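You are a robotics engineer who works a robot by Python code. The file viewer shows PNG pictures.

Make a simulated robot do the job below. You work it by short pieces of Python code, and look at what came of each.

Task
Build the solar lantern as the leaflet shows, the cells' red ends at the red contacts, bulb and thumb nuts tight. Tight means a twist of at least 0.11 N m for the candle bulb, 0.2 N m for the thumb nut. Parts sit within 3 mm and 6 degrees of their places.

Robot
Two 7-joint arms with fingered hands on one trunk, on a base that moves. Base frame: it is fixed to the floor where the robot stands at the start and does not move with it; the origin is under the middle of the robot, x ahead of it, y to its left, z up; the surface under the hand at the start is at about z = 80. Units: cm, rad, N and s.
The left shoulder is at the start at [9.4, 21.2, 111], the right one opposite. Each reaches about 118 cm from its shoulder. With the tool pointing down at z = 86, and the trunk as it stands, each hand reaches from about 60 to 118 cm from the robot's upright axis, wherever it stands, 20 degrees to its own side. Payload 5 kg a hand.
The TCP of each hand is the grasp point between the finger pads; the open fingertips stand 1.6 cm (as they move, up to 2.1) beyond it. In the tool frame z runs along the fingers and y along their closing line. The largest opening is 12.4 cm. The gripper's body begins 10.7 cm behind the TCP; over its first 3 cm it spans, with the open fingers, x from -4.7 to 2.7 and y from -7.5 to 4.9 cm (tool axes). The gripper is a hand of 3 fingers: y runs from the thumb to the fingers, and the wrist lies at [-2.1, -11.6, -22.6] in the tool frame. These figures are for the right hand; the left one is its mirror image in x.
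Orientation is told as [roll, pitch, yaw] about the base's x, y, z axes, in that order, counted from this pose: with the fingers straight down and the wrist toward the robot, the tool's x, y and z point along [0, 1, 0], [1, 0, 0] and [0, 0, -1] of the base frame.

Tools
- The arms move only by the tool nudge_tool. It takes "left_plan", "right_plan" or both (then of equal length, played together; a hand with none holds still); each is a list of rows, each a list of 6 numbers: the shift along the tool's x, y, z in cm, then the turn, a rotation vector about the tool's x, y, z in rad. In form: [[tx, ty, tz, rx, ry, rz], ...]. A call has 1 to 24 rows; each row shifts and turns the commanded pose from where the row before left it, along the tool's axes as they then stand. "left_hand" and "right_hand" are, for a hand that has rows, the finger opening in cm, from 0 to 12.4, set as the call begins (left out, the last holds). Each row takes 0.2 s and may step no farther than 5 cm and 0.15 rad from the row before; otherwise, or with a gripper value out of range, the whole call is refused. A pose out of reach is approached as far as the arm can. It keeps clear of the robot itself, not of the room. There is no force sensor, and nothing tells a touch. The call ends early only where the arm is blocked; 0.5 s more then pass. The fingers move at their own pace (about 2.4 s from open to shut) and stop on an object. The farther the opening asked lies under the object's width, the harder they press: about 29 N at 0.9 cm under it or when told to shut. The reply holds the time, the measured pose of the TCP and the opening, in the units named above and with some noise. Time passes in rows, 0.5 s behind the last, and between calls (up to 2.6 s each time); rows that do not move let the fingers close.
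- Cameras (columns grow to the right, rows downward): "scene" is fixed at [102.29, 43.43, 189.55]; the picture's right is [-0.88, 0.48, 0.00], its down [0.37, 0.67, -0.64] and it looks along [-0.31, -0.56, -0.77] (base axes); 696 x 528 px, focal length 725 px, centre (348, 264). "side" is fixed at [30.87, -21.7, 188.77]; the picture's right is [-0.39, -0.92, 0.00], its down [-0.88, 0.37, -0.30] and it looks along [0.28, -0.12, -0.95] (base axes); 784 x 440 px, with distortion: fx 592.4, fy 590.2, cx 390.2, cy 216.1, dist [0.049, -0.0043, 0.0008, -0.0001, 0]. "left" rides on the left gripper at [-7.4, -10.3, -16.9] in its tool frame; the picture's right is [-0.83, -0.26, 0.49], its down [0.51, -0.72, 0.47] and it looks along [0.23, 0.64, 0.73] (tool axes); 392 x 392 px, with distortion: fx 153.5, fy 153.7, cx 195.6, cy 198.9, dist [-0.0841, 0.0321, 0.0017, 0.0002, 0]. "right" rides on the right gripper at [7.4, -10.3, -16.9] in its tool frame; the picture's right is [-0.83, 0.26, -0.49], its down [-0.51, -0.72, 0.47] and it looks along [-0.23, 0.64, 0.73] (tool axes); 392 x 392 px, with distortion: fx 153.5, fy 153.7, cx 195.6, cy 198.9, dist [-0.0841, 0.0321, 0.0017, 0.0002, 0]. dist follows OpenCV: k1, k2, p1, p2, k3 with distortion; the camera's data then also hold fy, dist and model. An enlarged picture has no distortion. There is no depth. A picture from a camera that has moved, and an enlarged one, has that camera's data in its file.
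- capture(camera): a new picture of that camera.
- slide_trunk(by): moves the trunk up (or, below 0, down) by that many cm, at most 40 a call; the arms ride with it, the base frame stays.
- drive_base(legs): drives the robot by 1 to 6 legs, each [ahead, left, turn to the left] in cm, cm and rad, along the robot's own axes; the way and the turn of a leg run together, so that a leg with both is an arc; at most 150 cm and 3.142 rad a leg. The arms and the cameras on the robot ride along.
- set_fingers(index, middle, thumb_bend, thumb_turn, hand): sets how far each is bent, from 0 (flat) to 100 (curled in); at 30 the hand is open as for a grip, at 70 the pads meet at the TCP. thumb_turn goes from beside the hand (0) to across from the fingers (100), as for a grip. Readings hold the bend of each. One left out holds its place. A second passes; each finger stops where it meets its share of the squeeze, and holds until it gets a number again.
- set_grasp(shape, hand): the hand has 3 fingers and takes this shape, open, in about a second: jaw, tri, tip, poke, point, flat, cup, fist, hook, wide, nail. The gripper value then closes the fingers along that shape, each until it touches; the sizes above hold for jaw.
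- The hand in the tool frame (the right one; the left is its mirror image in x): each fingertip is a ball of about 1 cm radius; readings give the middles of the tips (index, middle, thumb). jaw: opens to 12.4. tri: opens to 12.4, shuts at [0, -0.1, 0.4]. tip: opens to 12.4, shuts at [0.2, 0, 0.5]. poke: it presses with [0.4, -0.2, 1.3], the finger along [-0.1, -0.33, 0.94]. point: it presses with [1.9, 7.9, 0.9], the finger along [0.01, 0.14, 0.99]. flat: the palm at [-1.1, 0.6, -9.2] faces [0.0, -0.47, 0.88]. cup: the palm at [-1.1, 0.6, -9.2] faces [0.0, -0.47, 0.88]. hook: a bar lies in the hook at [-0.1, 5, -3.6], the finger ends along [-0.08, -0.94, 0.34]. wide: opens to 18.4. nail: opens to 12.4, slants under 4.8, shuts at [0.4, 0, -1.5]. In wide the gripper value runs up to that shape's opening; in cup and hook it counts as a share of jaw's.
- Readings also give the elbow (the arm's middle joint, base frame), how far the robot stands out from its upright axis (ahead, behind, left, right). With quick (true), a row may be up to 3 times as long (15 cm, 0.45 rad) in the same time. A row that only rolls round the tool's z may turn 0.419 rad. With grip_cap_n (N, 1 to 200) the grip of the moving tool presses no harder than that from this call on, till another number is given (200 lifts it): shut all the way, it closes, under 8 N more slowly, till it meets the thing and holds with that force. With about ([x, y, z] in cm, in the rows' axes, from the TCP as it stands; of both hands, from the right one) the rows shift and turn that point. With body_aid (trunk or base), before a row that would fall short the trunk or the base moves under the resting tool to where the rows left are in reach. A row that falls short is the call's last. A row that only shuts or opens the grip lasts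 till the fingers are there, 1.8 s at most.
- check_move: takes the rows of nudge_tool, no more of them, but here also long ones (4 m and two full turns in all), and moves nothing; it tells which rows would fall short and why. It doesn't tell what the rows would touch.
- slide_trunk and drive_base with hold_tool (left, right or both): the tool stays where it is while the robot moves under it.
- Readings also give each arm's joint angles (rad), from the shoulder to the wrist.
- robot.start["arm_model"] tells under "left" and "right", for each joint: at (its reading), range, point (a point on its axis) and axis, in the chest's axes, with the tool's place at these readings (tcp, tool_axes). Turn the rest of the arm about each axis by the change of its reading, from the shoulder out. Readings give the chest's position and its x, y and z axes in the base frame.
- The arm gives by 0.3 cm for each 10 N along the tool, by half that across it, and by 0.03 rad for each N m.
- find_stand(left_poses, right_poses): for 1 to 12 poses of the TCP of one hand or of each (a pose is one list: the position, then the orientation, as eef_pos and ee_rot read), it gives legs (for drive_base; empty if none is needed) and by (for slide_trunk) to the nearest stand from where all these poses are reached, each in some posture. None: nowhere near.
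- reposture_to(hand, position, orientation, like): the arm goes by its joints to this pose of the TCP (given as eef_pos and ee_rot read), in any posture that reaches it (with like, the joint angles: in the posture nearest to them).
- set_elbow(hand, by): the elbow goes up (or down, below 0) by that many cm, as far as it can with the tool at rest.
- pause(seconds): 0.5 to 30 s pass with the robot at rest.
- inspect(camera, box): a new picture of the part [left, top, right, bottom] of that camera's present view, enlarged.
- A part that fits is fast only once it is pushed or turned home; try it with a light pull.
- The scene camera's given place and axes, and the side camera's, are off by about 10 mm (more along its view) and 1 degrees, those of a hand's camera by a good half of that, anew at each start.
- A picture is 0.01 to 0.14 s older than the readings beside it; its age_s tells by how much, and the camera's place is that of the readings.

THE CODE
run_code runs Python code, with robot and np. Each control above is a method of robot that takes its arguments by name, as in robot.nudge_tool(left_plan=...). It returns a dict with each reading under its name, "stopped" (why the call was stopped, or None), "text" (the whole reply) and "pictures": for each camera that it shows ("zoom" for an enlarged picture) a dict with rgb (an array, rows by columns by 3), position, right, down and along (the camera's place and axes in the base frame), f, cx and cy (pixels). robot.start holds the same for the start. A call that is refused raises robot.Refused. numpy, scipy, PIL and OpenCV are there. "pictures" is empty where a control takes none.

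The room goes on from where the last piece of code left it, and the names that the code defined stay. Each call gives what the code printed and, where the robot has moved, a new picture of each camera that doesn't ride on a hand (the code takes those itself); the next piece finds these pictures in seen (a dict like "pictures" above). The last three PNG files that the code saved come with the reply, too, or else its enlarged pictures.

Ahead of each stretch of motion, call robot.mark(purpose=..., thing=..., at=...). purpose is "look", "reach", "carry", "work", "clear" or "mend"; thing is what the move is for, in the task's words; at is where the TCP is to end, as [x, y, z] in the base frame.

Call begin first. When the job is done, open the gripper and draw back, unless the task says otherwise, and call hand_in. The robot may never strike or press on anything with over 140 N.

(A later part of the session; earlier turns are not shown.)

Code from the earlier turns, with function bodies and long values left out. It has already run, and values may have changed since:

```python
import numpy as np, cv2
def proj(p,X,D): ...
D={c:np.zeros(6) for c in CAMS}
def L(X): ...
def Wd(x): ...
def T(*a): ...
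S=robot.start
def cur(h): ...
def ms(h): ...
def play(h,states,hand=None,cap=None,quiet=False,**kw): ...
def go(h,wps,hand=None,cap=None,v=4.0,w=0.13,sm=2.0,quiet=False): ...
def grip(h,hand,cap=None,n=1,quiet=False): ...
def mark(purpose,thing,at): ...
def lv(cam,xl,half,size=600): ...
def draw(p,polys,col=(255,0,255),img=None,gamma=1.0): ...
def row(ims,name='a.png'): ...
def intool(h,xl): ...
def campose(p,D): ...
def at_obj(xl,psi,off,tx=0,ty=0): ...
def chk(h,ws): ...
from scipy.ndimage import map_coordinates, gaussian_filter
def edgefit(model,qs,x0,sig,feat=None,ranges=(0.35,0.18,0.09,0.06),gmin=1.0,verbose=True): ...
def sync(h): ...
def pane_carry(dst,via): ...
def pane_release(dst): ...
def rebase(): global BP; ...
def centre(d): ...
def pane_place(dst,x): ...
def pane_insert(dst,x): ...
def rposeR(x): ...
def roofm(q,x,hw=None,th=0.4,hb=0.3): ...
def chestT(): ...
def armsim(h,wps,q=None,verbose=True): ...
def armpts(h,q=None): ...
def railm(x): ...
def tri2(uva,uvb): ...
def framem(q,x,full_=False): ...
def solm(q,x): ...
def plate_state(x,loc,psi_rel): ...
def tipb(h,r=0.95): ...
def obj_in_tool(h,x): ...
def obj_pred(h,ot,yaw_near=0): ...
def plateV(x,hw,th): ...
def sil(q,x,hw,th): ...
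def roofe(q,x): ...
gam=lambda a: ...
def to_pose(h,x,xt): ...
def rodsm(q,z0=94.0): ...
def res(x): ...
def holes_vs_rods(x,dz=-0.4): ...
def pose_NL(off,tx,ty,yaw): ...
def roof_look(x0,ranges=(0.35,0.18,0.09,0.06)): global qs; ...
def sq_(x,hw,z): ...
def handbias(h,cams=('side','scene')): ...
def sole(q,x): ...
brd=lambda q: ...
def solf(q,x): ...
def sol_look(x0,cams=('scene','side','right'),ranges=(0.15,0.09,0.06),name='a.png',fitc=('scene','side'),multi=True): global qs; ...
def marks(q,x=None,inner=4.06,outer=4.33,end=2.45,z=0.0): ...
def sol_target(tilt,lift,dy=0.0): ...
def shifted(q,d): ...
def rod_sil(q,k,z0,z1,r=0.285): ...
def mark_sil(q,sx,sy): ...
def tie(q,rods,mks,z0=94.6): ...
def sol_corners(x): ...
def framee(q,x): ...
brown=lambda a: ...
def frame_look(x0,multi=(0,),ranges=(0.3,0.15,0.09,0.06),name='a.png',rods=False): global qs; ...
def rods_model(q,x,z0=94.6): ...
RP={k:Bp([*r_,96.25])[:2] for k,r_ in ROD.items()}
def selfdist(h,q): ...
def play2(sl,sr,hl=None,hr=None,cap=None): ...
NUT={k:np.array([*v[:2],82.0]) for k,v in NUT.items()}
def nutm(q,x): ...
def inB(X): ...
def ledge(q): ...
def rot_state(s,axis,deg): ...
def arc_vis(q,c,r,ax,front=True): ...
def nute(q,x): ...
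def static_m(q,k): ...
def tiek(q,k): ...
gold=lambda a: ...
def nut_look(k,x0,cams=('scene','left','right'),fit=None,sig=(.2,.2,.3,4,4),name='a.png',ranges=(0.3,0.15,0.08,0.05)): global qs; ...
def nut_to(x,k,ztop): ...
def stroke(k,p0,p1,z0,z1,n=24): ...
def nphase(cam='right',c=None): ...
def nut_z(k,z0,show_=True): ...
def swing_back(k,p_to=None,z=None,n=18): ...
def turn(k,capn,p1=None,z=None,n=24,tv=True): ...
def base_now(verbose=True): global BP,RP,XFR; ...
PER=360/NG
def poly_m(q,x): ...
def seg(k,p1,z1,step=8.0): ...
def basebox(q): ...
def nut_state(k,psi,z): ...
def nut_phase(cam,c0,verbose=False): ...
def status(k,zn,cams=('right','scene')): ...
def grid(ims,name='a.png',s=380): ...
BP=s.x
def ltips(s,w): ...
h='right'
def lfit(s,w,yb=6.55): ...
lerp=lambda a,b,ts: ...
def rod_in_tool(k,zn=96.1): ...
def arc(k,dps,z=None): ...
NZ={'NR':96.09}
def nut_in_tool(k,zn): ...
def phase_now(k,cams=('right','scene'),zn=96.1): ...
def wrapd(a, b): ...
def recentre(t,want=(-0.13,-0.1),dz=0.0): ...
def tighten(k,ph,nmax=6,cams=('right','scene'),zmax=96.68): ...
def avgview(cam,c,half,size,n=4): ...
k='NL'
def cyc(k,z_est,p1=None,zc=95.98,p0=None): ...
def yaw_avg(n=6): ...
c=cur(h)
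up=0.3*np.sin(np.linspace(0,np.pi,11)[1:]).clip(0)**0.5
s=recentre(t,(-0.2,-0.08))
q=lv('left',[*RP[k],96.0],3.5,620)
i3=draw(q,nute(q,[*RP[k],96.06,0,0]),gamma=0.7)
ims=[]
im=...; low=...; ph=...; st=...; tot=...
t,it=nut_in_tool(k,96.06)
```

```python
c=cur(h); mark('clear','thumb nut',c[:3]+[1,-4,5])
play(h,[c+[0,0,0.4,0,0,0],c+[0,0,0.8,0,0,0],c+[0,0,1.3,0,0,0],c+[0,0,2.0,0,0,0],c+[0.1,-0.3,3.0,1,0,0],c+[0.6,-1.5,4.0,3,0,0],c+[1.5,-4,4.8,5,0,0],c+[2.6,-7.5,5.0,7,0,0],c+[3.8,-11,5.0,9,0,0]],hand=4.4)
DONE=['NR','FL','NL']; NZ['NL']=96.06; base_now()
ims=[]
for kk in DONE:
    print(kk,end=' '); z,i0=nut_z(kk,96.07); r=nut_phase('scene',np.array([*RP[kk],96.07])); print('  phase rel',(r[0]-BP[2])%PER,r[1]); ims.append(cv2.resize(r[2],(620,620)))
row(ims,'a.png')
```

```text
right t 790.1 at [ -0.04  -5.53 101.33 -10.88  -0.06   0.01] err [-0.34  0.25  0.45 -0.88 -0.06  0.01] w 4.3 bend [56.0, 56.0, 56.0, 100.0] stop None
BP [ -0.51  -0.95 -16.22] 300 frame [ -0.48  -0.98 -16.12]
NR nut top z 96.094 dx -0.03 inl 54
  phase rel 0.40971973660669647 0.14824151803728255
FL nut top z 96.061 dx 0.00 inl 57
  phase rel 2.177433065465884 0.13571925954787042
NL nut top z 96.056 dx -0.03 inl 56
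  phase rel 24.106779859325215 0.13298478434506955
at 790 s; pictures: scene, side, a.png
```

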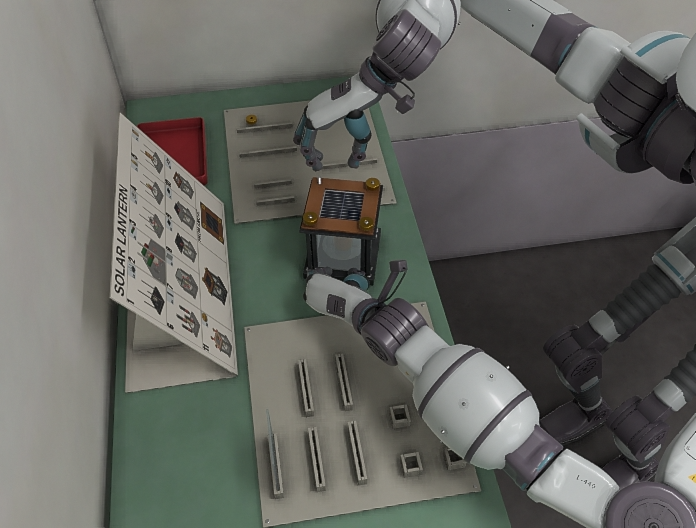

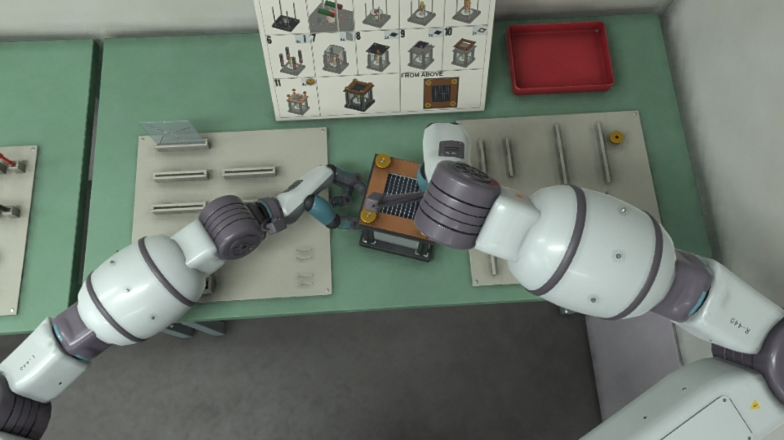

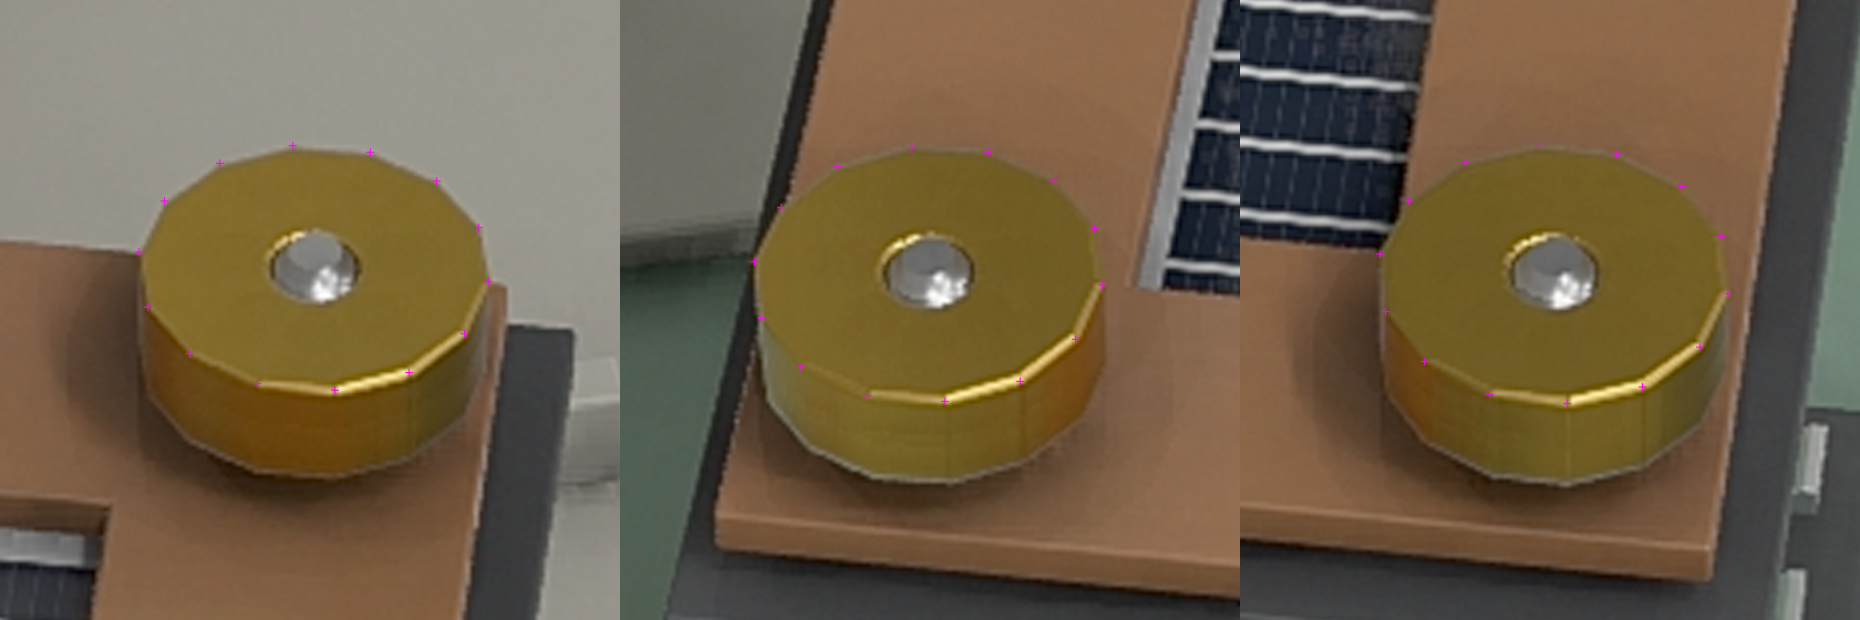

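```python
from scipy.optimize import least_squares
def nut_phase2(k,cam='scene',zn=96.07,n=4,q=None):
    """polygon fit of the nut's outline and bevel on an averaged picture"""
    q=avgview(cam,[*RP[k],zn-0.4],2.0,700,n) if q is None else q
    c0=np.array([*RP[k],zn]); cm=L(campose(q,D)[0]); az=np.degrees(np.arctan2(*(cm-c0)[[1,0]]))
    a=gaussian_filter(q['rgb'].astype(float),(2,2,0)); yl=(a[...,1]-a[...,2])/(a[...,0]+a[...,1]+20)
    ths=np.arange(0,360,1.0); rs=np.arange(1.05,1.5,0.004); out=[]
    for th in ths:
        rel=(th-az+180)%360-180
        if cam=='scene' and 75<abs(rel)<100: continue
        z=zn-0.04 if abs(rel)>90 else zn-0.88
        P=np.stack([c0[0]+rs*np.cos(np.radians(th)),c0[1]+rs*np.sin(np.radians(th)),z+0*rs],1); uv=proj(q,Wd(P),D)
        v=map_coordinates(yl,[uv[:,1],uv[:,0]],order=1); g=-np.gradient(gaussian_filter(v,2)); i=np.argmax(g)
        if 3<i<len(rs)-4:
            w=np.clip(g[max(0,i-10):i+11]-0.4*g[i],0,None); out.append([th,(rs[max(0,i-10):i+11]*w).sum()/w.sum(),abs(rel)>90,g[i]])
    o=np.array(out); th=o[:,0]; far=o[:,2]
    def f(p):
        d=np.radians((th-p[0])%PER-PER/2); r=1.3*np.cos(np.radians(PER/2))/np.cos(d); t=np.radians(th)
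        return r+far*(p[1]+p[2]*np.cos(t)+p[3]*np.sin(t))+(1-far)*(p[4]+p[5]*np.cos(t)+p[6]*np.sin(t))-o[:,1]
    best=min((least_squares(f,[p0,0,0,0,0,0,0],loss='soft_l1',f_scale=0.004) for p0 in np.arange(0,PER,PER/6)),key=lambda r:r.cost)
    return best.x[0]%PER,np.median(abs(best.fun)),q
LOG=[]
def log_nuts(ks=None):
    base_now()
    for kk in (ks or DONE):
        v=[nut_phase2(kk,zn=96.09 if kk[1]=='R' else 96.06)[:2] for _ in range(2)]
        print(kk,'abs',[round(x[0],1) for x in v],'rel %.1f'%((v[0][0]-BP[2])%PER),'res %.4f'%v[0][1]); LOG.append((S.get('t',S.get('time')),kk,v[0][0],BP[2]))
log_nuts()
```

```text
BP [ -0.51  -0.95 -16.21] 297 frame [ -0.48  -0.98 -16.12]
NR abs [np.float64(9.9), np.float64(9.9)] rel 0.4 res 0.0033
FL abs [np.float64(11.9), np.float64(11.8)] rel 2.4 res 0.0046
NL abs [np.float64(8.6), np.float64(8.7)] rel 24.8 res 0.0045
at 790 s; pictures: 3621_zoom.png, 3623_zoom.png, 3625_zoom.png
```

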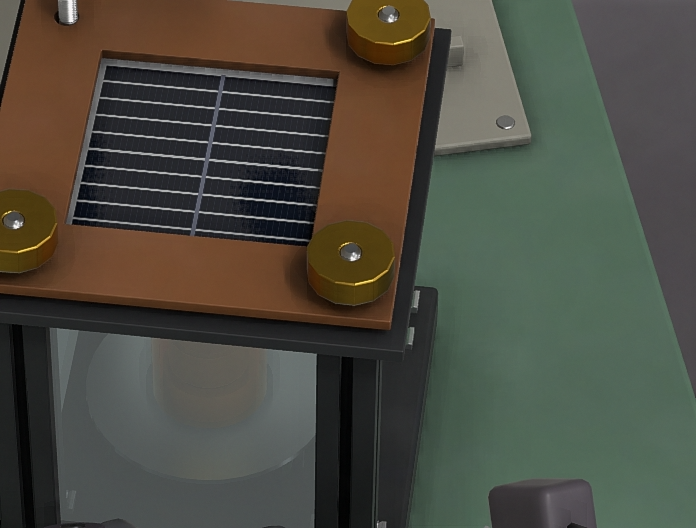

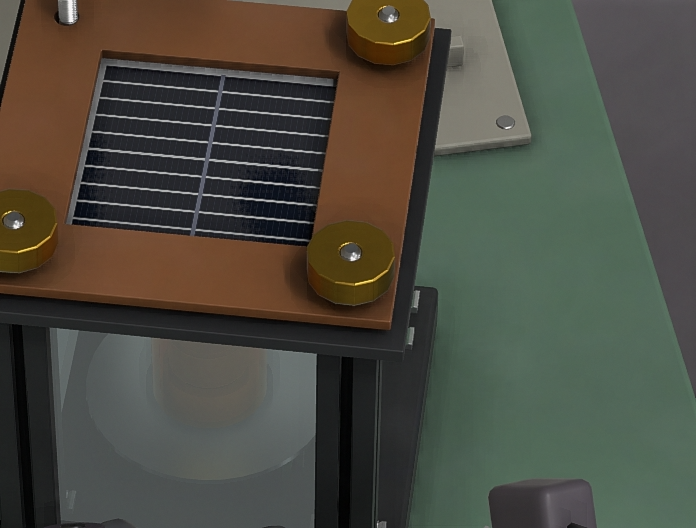

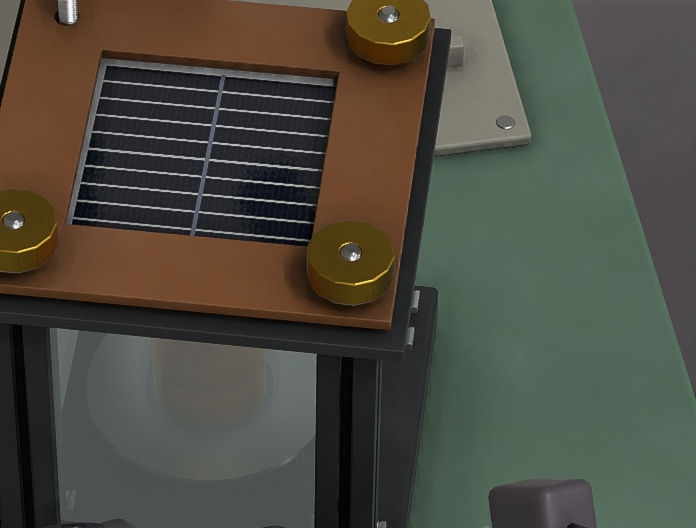

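```python
n2=NUT['N2']; pk=at_obj([n2[0],n2[1],81.7],-10,[-0.2,-0.05,0]); pk[:2]-=np.array([-0.04,0.05])+np.array([-0.4,0.05])
wps=[np.array([7,-22,99,-10,0,0]), np.array([pk[0]-0.5,pk[1]+2.5,90,-10,0,0]), pk+[0,0,2.3,0,0,0]]
ok=chk(h,wps); r=armsim(h,wps+[pk]); assert ok
mark('reach','thumb nut',pk[:3]+[0,0,0.5])
go(h,wps,v=3.5,w=0.14); print('elbow',L(np.array(S['right_elbow'])).round(1))
ims=[]
for cam in('right','scene','side'):
    q=lv(cam,n2,4.5,620); ims.append(draw(q,nutm(q,n2)+tipb(h,0.95)(q),gamma=0.7))
row(ims,'a.png')
q=lv('right',n2,3,620); xs=edgefit(lambda q_,x:nute(q_,[x[0],x[1],82.0,0,0]),[q],list(n2[:2]),(.3,.3),feat=gold,ranges=(0.4,0.2,0.1,0.05)); print(intool(h,[*xs,82.0]),intool(h,n2))
```

```text
every row is in reach
[  7. -22.  99. -10.   0.   0.] True q [ 2.62  1.69 -1.73  2.08  1.15 -1.43  0.9 ] elbow [-38. -49. 110.] wrist [ -5. -22. 122.]
[ 14.6 -41.4  90.  -10.    0.    0. ] True q [ 2.55  1.75 -1.85  1.65  1.22 -1.09  0.5 ] elbow [-41. -50. 108.] wrist [  3. -41. 113.]
[ 15.1 -43.9  84.  -10.    0.    0. ] True q [ 2.51  1.74 -1.93  1.58  1.23 -0.94  0.48] elbow [-41. -50. 108.] wrist [  3. -44. 107.]
[ 15.1 -43.9  81.7 -10.    0.    0. ] True q [ 2.49  1.74 -1.97  1.58  1.23 -0.89  0.5 ] elbow [-40. -50. 108.] wrist [  3. -44. 104.]
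right t 793.8 at [ 14.2  -44.13  84.6  -11.08  -0.03   0.02] err [-0.89 -0.23  0.6  -1.08 -0.03  0.02] w 4.3 bend [56.0, 56.0, 56.0, 100.0] stop None
elbow [-41.3 -49.5 108.5]
fit [ 14.36 -44.03] inl 53 / 57
[0.139 0.144 2.599] [0.215 0.333 2.599]
at 794 s; pictures: scene, side, a.png
```

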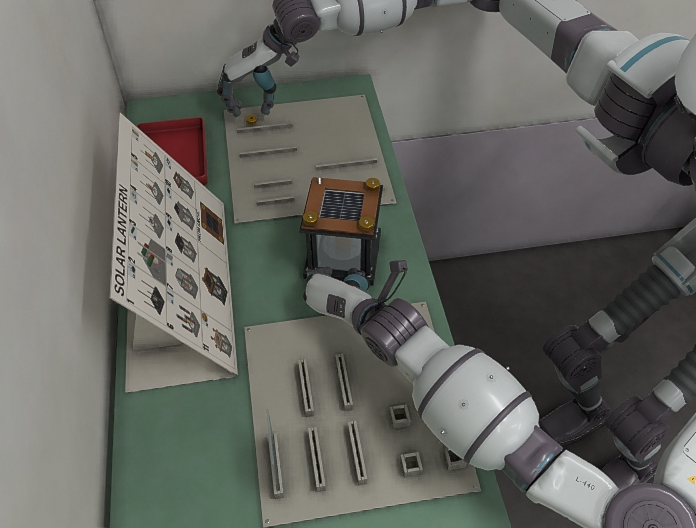

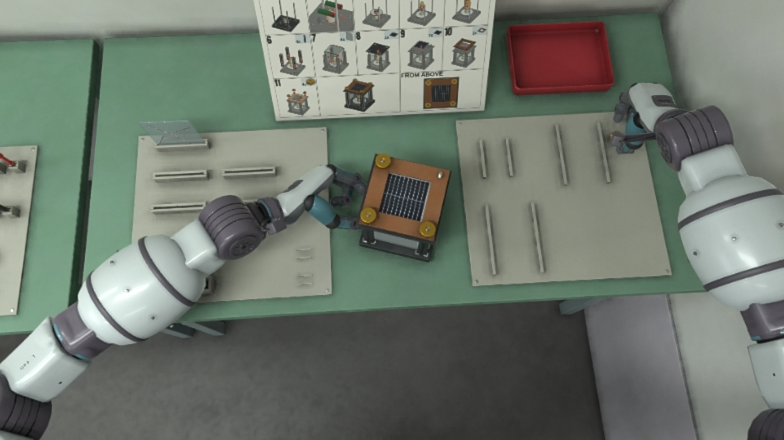

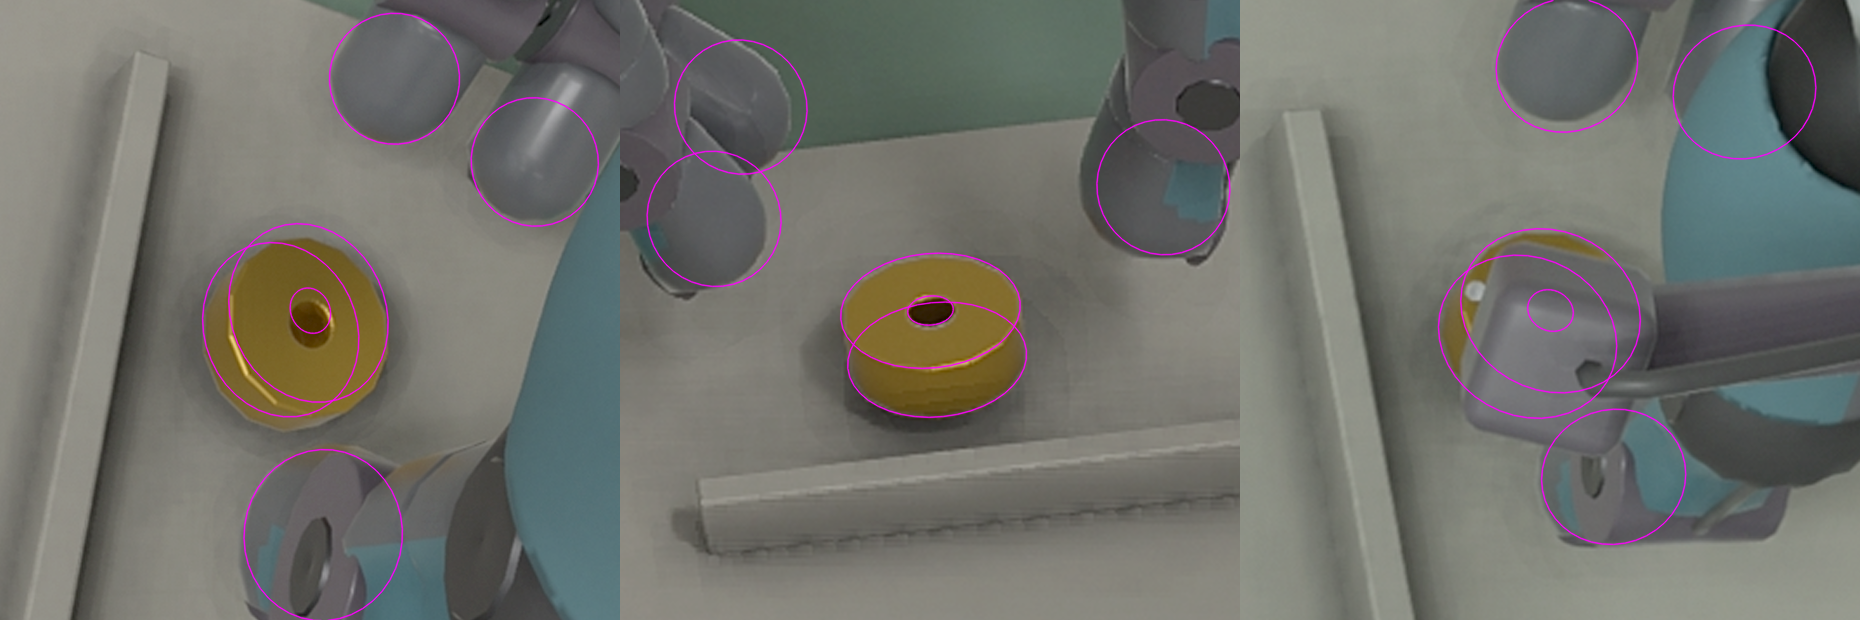

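```python
sync(h); print(cur(h))
s=recentre([0.15,0.15],(-0.2,-0.03),dz=82.15-ms(h)[2]); s[4:]=0; c=cur(h)
play(h,[c+(s-c)*np.array([min(1,2*t),min(1,2*t),t,1,1,1]) for t in(0.3,0.62,0.87,1)],hand=3.8)
print(intool(h,n2))
grip(h,0,cap=7); print(S['right_fingertips'])
ims=[]
for cam in('right','scene'):
    q=lv(cam,n2,3.5,620); ims.append(draw(q,nutm(q,n2)[:1]+tipb(h,0.95)(q),gamma=0.7))
row(ims,'a.png')
```

```text
[ 14.195 -44.135  84.599 -11.085  -0.033   0.018]
right t 794.9 at [ 14.4  -43.78  82.26 -11.11  -0.01  -0.18] err [-0.04  0.04  0.11 -0.02 -0.01 -0.18] w 3.76 bend [58.0, 58.0, 57.0, 100.0] stop None
[-0.172  0.196  0.261]
right t 795.6 at [ 14.42 -43.76  82.28 -11.09   0.07  -0.19] err [-0.01  0.07  0.13 -0.01  0.07 -0.19] w 2.54 bend [62.0, 63.0, 61.0, 100.0] stop None
[[0.92, 2.14, 0.51], [-1.61, 2.16, 0.49], [-0.02, -2.39, 0.42]]
at 796 s; pictures: scene, side, a.png
```

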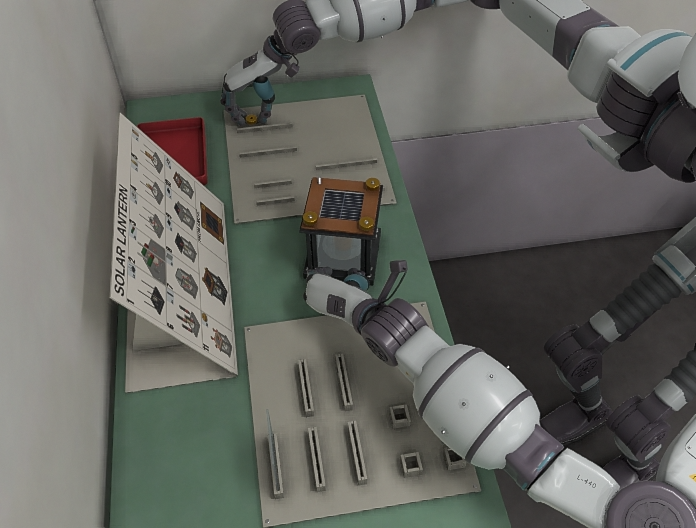

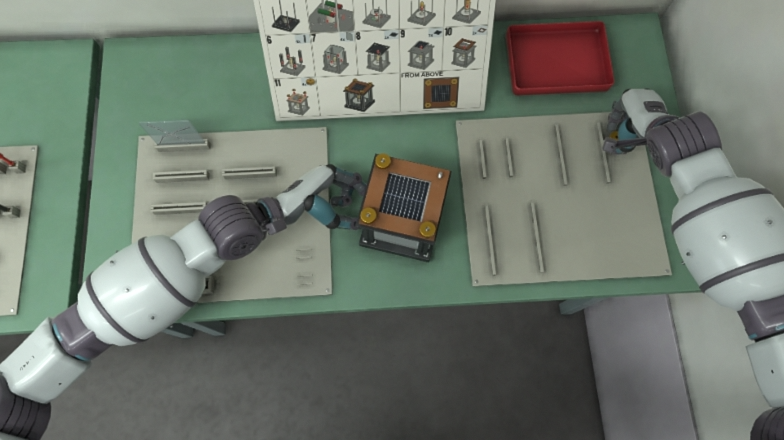

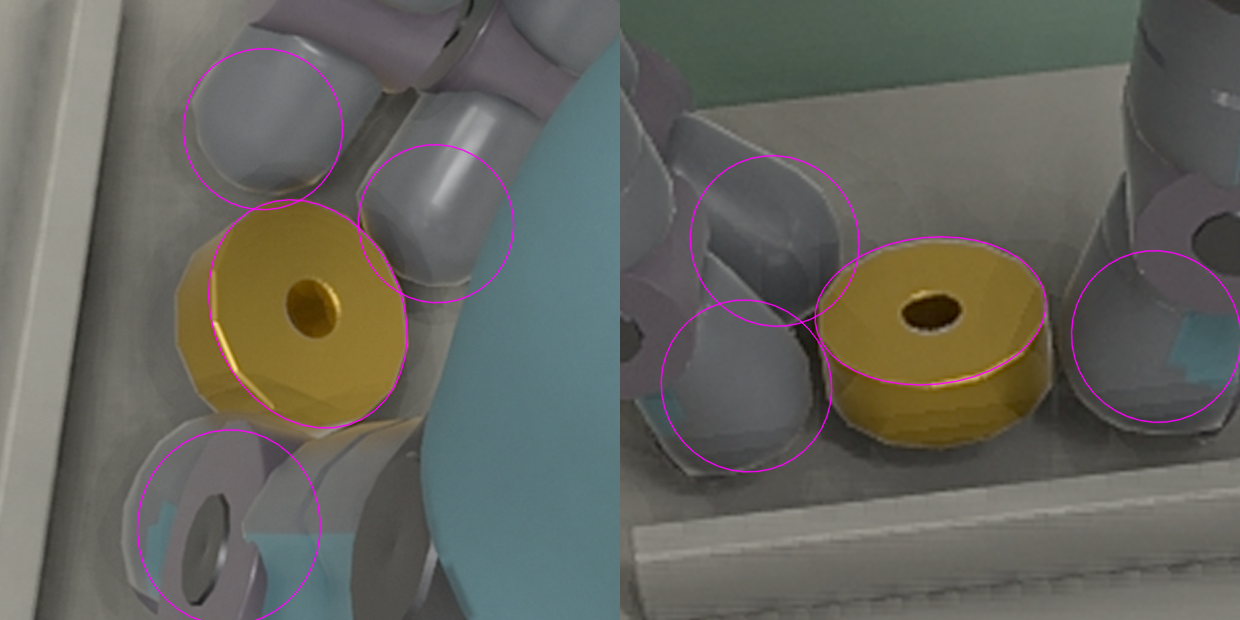

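```python
k='FR'; c=cur(h)
play(h,[c]*3); print(S['right_fingertips']); assert S['right_width']<2.2
mark('carry','thumb nut',[*RP[k],98.4])
play(h,[c+[0,0.03*i,z,0,0,0] for i,z in enumerate((0.2,0.7,1.4,2.4,3.6))]); print(S['right_fingertips'])
p=n2+[0,0,ms(h)[2]-82.28]
qs=[lv(cam,p,3.3,620) for cam in('right','scene')]
x=edgefit(nute,qs,[*p,0,0],(.2,.2,.3,4,4),feat=gold,ranges=(0.3,0.15,0.08,0.05)); print('in tool',intool(h,x[:3]))
row([draw(q,nute(q,x),gamma=0.7) for q in qs],'a.png')
hv=np.array([*RP[k],98.4,200,0,0])
wps=[np.array([12,-38,94,0,0,0]),np.array([7,-22,101,50,0,0]),np.array([3.2,-9,101.5,150,0,0]),hv]
print(chk(h,wps+[hv+[0,0,-2,0,0,0]]+[hv+[0,0,-2,-a,0,0] for a in(70,140,210,280)]+[hv+[0,0,-2,-a,0,0] for a in(210,140,70,-5)]))
r=armsim(h,wps)
```

```text
right t 796.7 at [ 14.41 -43.78  82.27 -11.1    0.07  -0.18] err [-0.03  0.04  0.12 -0.02  0.07 -0.18] w 1.56 bend [66.0, 67.0, 64.0, 100.0] stop None
[[0.84, 1.48, 0.54], [-1.57, 1.47, 0.43], [-0.09, -1.94, 0.23]]
right t 798.2 at [ 14.42 -43.58  85.68 -11.1   -0.04  -0.03] err [-0.02  0.12 -0.07 -0.02 -0.04 -0.03] w 1.41 bend [66.0, 66.0, 64.0, 100.0] stop None
[[0.84, 1.48, 0.54], [-1.55, 1.45, 0.53], [0.0, -2.18, 0.38]]
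fit [ 14.49 -43.91  85.4   -0.73   0.98] inl 69 / 114
in tool [-0.309  0.128  0.279]
every row is in reach
True
[ 12. -38.  94.   0.   0.   0.] True q [ 2.43  1.77 -1.65  1.73  1.34 -1.12  0.34] elbow [-42. -50. 109.] wrist [  0. -40. 117.]
[  7. -22. 101.  50.   0.   0.] True q [ 2.51  1.68 -1.6   1.8   1.85 -1.27 -0.39] elbow [-38. -49. 111.] wrist [  1. -32. 124.]
[  3.2  -9.  101.5 150.    0.    0. ] True q [ 2.45  1.25 -1.64  1.59  2.31 -1.92 -1.73] elbow [-21. -39. 116.] wrist [ 14. -13. 124.]
[  2.9  -7.1  98.4 200.    0.    0. ] True q [ 2.86  1.01 -2.31  1.67  2.23 -1.98 -2.59] elbow [-18. -32. 127.] wrist [ 13.  -1. 121.]
at 798 s; pictures: scene, side, a.png
```

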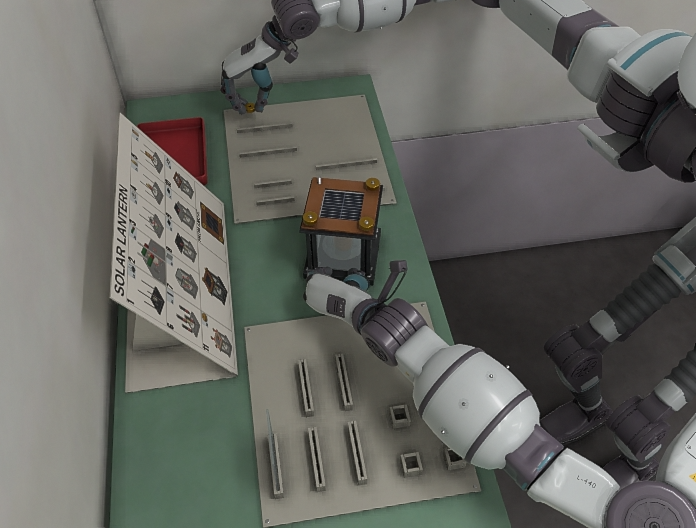

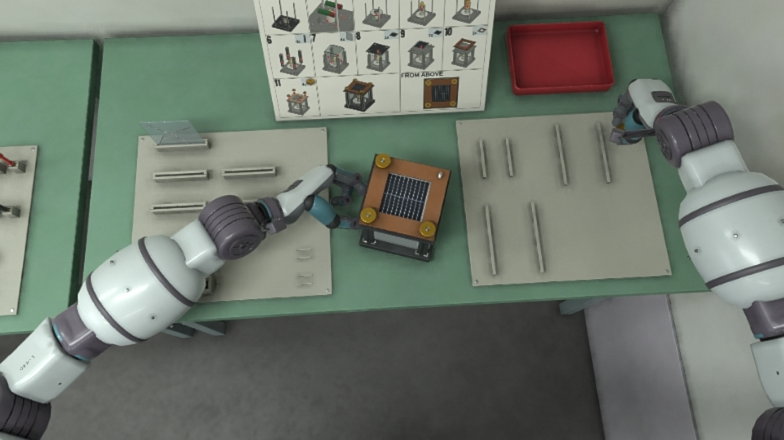

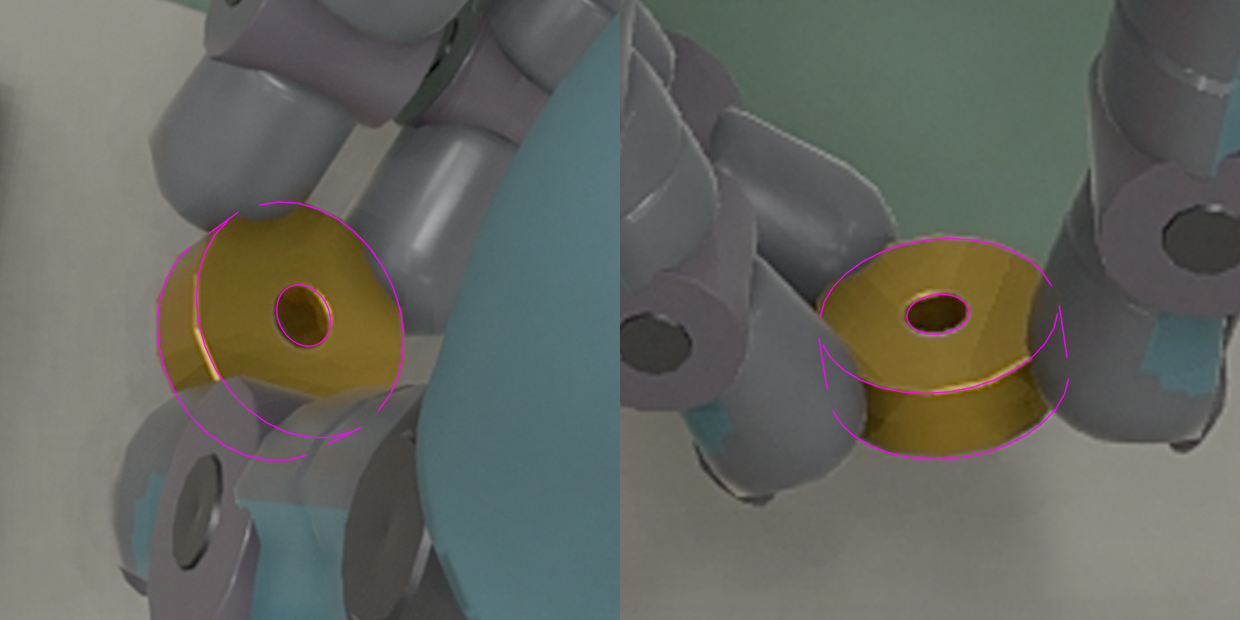

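```python
NTIP=np.array([-0.28,0.0]); ERR=np.array([0.0,0.1])
hv=nut_state(k,200,98.55)
wps=[np.array([12,-38,94,0,0,0]),np.array([7,-22,101,50,0,0]),np.array([3.2,-9,101.5,155,0,0]),hv+[0,0,0.8,-2,0,0],hv]
go(h,wps,v=3.0,w=0.14); print(S['right_fingertips'])
x=nut_look(k,[*RP[k],98.2,0,0],cams=('scene','left','right'),fit=('scene','right'))
```

```text
right t 805.4 at [  2.61  -7.52  98.4  199.95  -0.04   0.23] err [-0.19 -0.01 -0.15 -0.05 -0.04  0.23] w 1.42 bend [66.0, 66.0, 64.0, 100.0] stop None
[[0.82, 1.48, 0.48], [-1.48, 1.5, 0.48], [-0.09, -1.99, 0.4]]
fit [ 2.75 -7.08 98.15  3.38 -4.6 ] inl 56 / 114
hub-rod [-0.03  0.14  0.51] in tool [-0.36 -0.28  0.25]
at 805 s; pictures: scene, side, a.png
```

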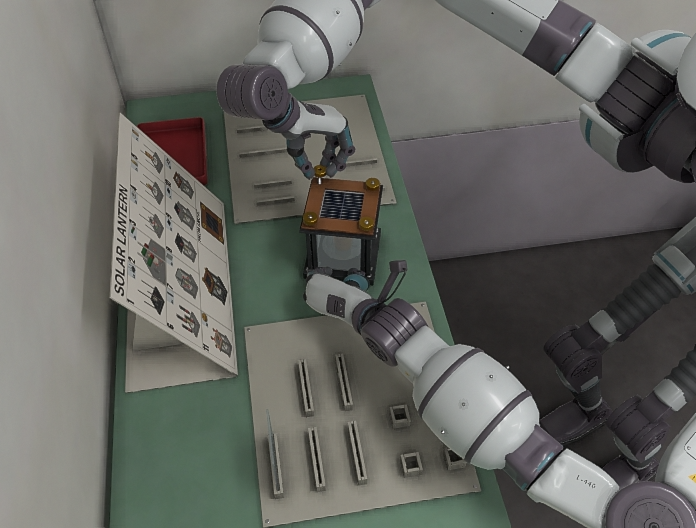

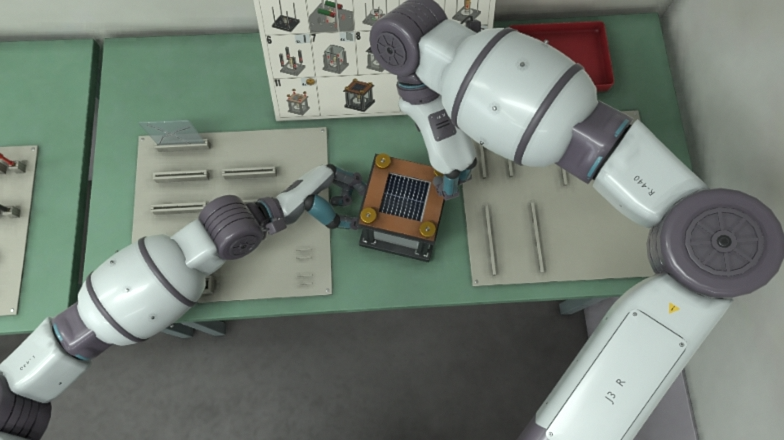

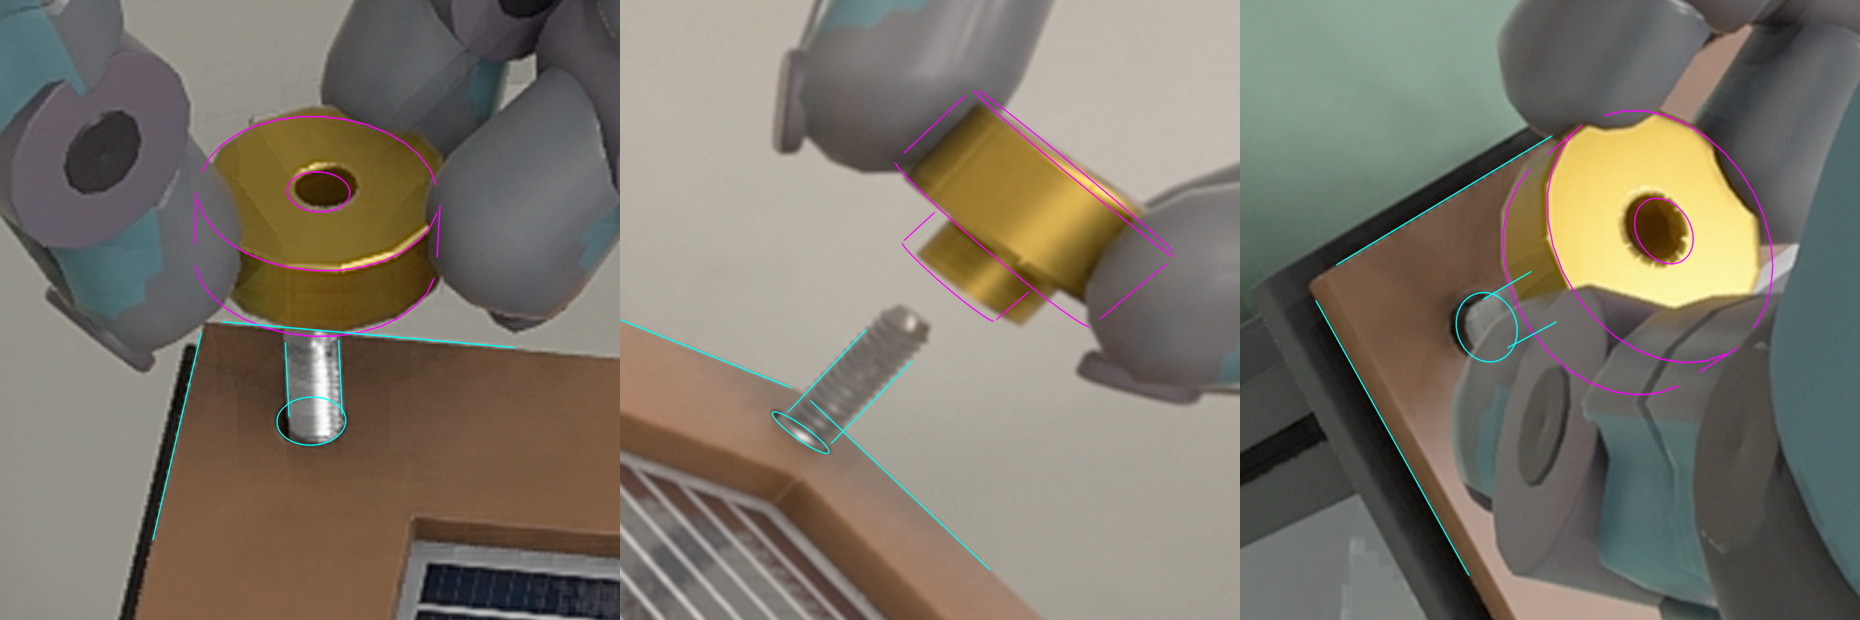

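```python
x=nut_look(k,[2.68,-7.05,98.25,0,0],cams=('scene','left','right'),sig=(.2,.2,.3,4,4),ranges=(0.2,0.12,0.08,0.05,0.04))
print(RP[k]); print(cur(h),nut_to(x,k,97.8))
```

```text
fit [ 2.66 -7.1  98.19  3.33  0.74] inl 122 / 177
hub-rod [-0.25  0.12  0.54] in tool [-0.37 -0.19  0.22]
[ 2.892 -7.143]
[  2.798  -7.506  98.55  200.      0.      0.   ] [  3.026  -7.526  98.187 200.     -3.325  -0.744]
at 805 s; pictures: a.png
```

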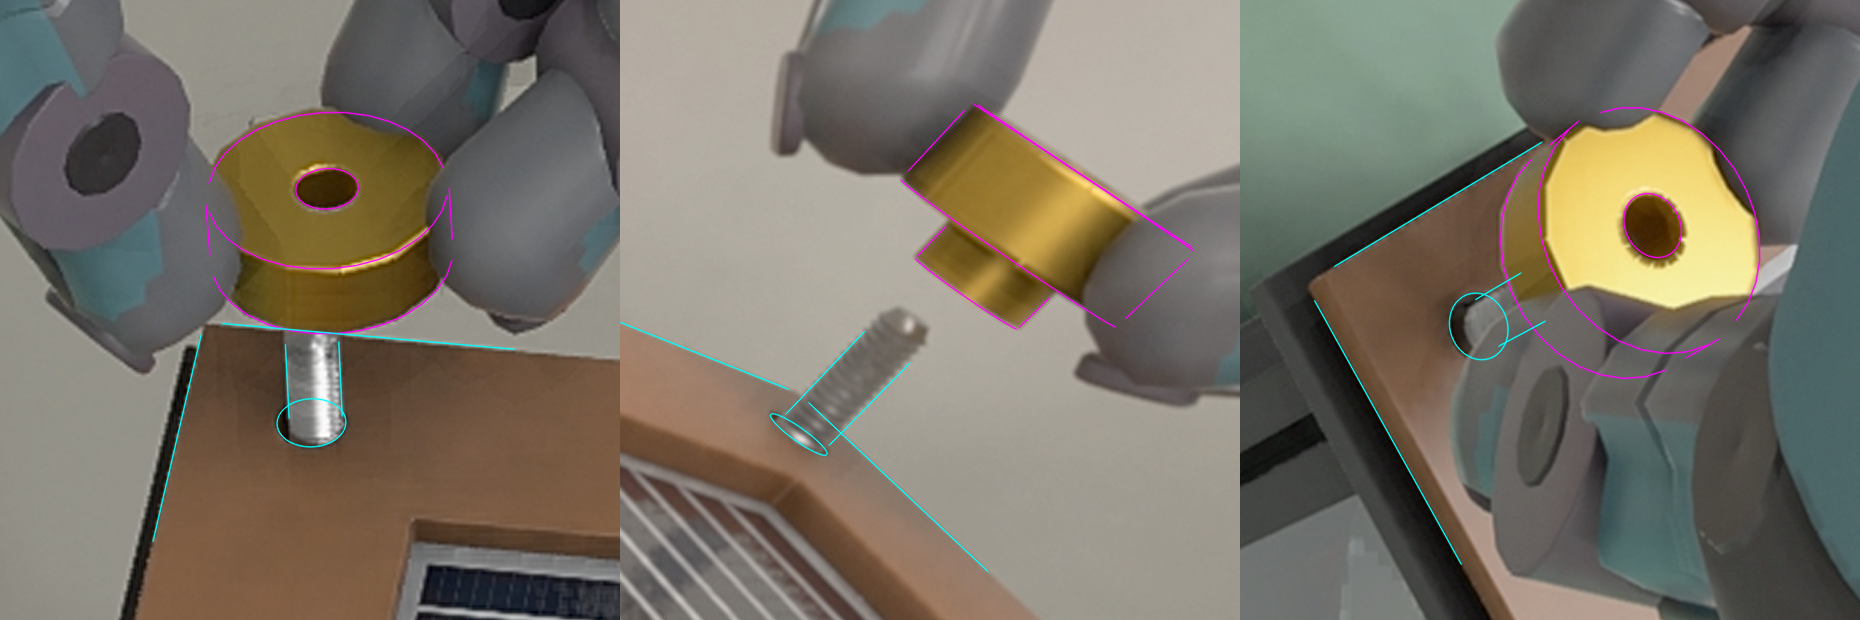

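```python
xx=np.array(x); xx[3]=2.2
s=nut_to(xx,k,97.8); c=cur(h)
play(h,[c+(s-c)*t for t in(0.4,0.8,1)])
x=nut_look(k,[*RP[k],97.8,0,0],cams=('scene','left','right'),sig=(.2,.2,.3,4,4),ranges=(0.2,0.12,0.08,0.05,0.04))
```

```text
right t 806.3 at [  2.88  -7.52  97.97 200.03  -2.09  -0.54] err [-0.15  0.01 -0.21  0.03  0.11  0.21] w 1.42 bend [66.0, 66.0, 64.0, 100.0] stop None
fit [ 2.89 -7.27 97.7   4.8  -2.19] inl 98 / 177
hub-rod [ 0.05 -0.01  0.05] in tool [-0.24 -0.1   0.26]
at 806 s; pictures: scene, side, a.png
```

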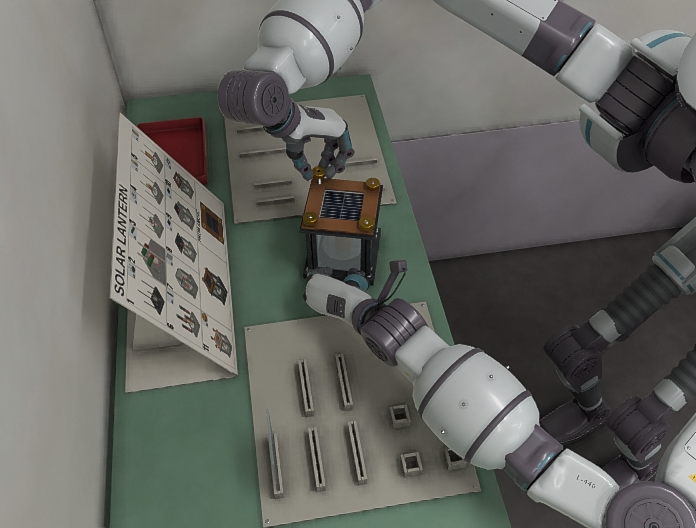

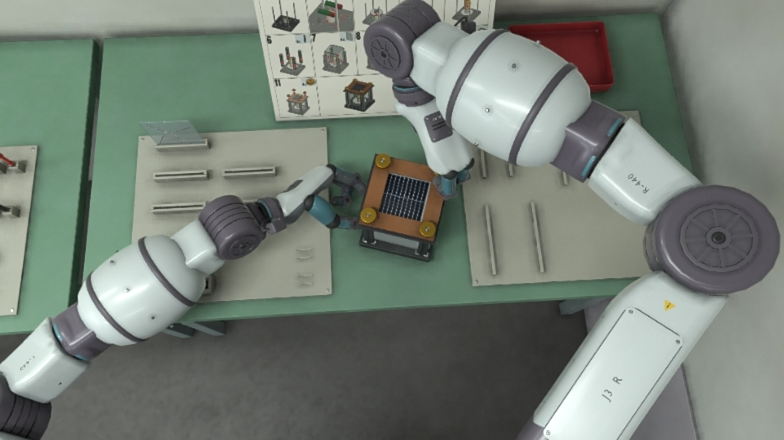

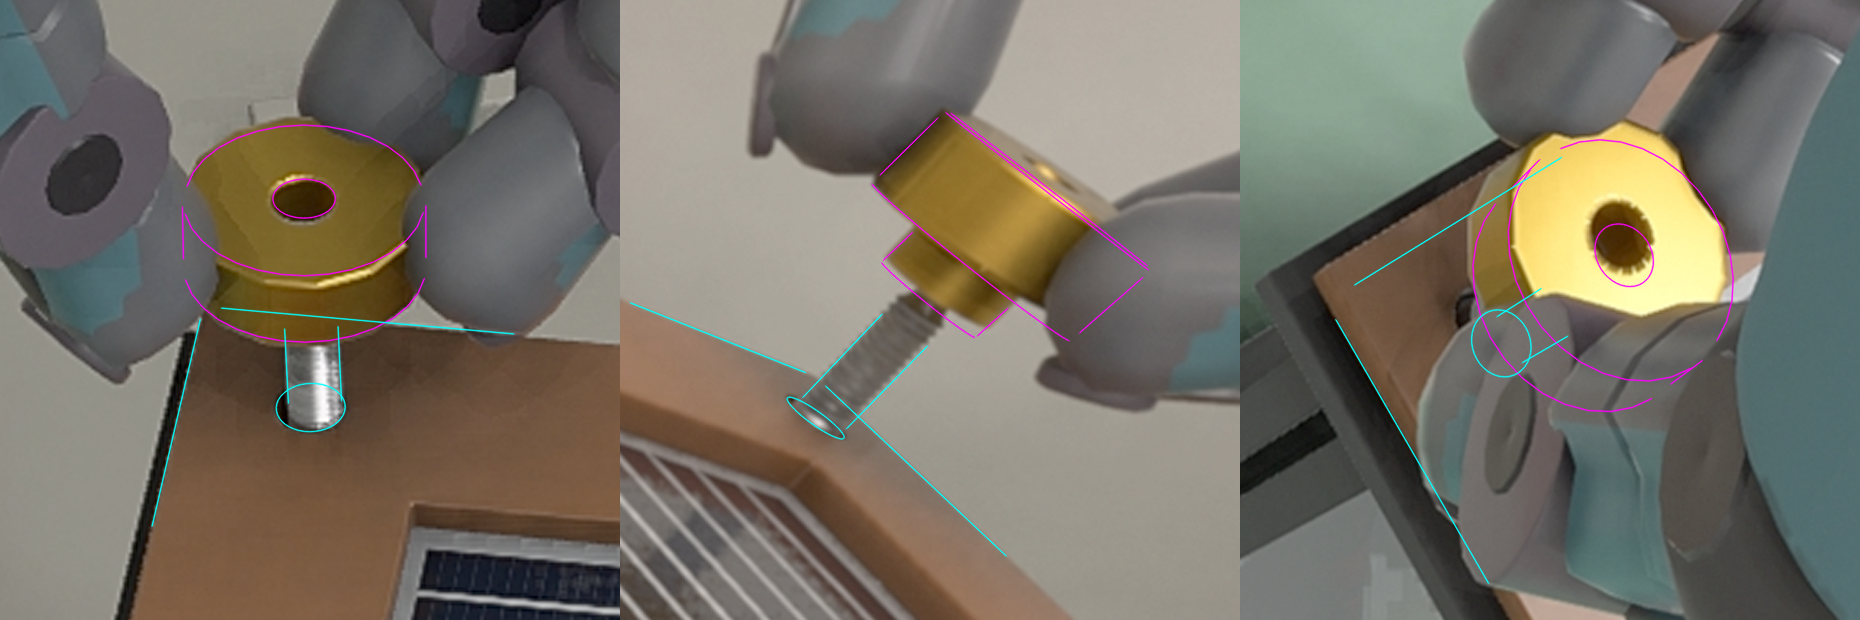

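```python
x=nut_look(k,[2.9,-7.12,97.78,0,0],cams=('scene','left'),sig=(.2,.2,.3,3,3),ranges=(0.15,0.1,0.07,0.05,0.04))
print(cur(h),nut_to(x,k,96.47))
```

```text
fit [ 2.9  -7.12 97.82 -0.08 -0.35] inl 90 / 120
hub-rod [0.02 0.02 0.17] in tool [-0.38 -0.17  0.13]
[  3.026  -7.534  98.179 200.     -2.2    -0.744] [  3.015  -7.559  96.824 200.006  -2.124  -0.391]
at 806 s; pictures: a.png
```

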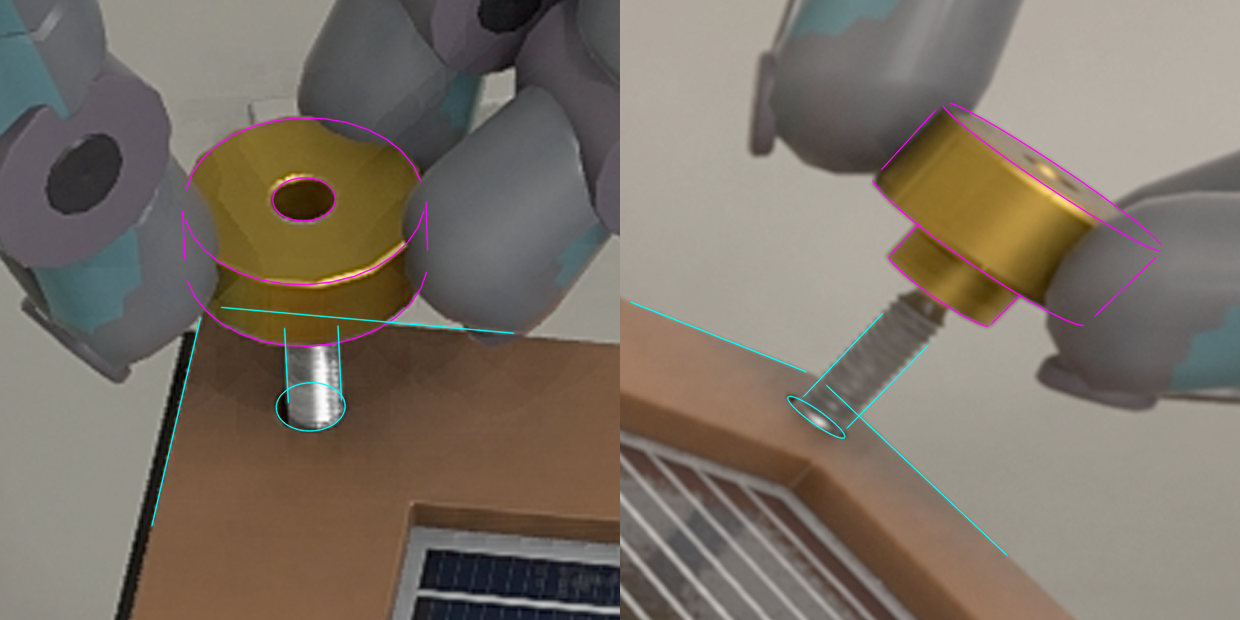

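```python
s=nut_to(x,k,96.47); c=cur(h)
mid=c+(s-c)*0.6; mid[2]=c[2]-0.2
play(h,[mid]+[mid+(s-mid)*t for t in(0.2,0.42,0.64,0.85,1)]); print(S['right_fingertips'])
x=nut_look(k,[*RP[k],96.55,0,0],cams=('scene','left','right'),fit=('scene','left'),sig=(.2,.2,.3,5,5),ranges=(0.2,0.12,0.08,0.05,0.04))
t,im=nut_in_tool(k,96.53)
```

```text
right t 807.7 at [  2.87  -7.5   96.78 200.    -2.05  -0.48] err [-0.15  0.06 -0.04 -0.01  0.07 -0.09] w 1.41 bend [66.0, 66.0, 64.0, 100.0] stop None
[[0.73, 1.64, 0.5], [-1.47, 1.61, 0.47], [-0.09, -1.99, 0.4]]
fit [ 2.88 -7.07 96.6   0.59  0.1 ] inl 93 / 120
hub-rod [-0.01  0.09 -1.05] in tool [-0.41 -0.16  0.17]
nut seen-RP [-0.39 -0.01] in tool [-0.46  0.22  0.24] inl 26
at 808 s; pictures: scene, side, a.png
```

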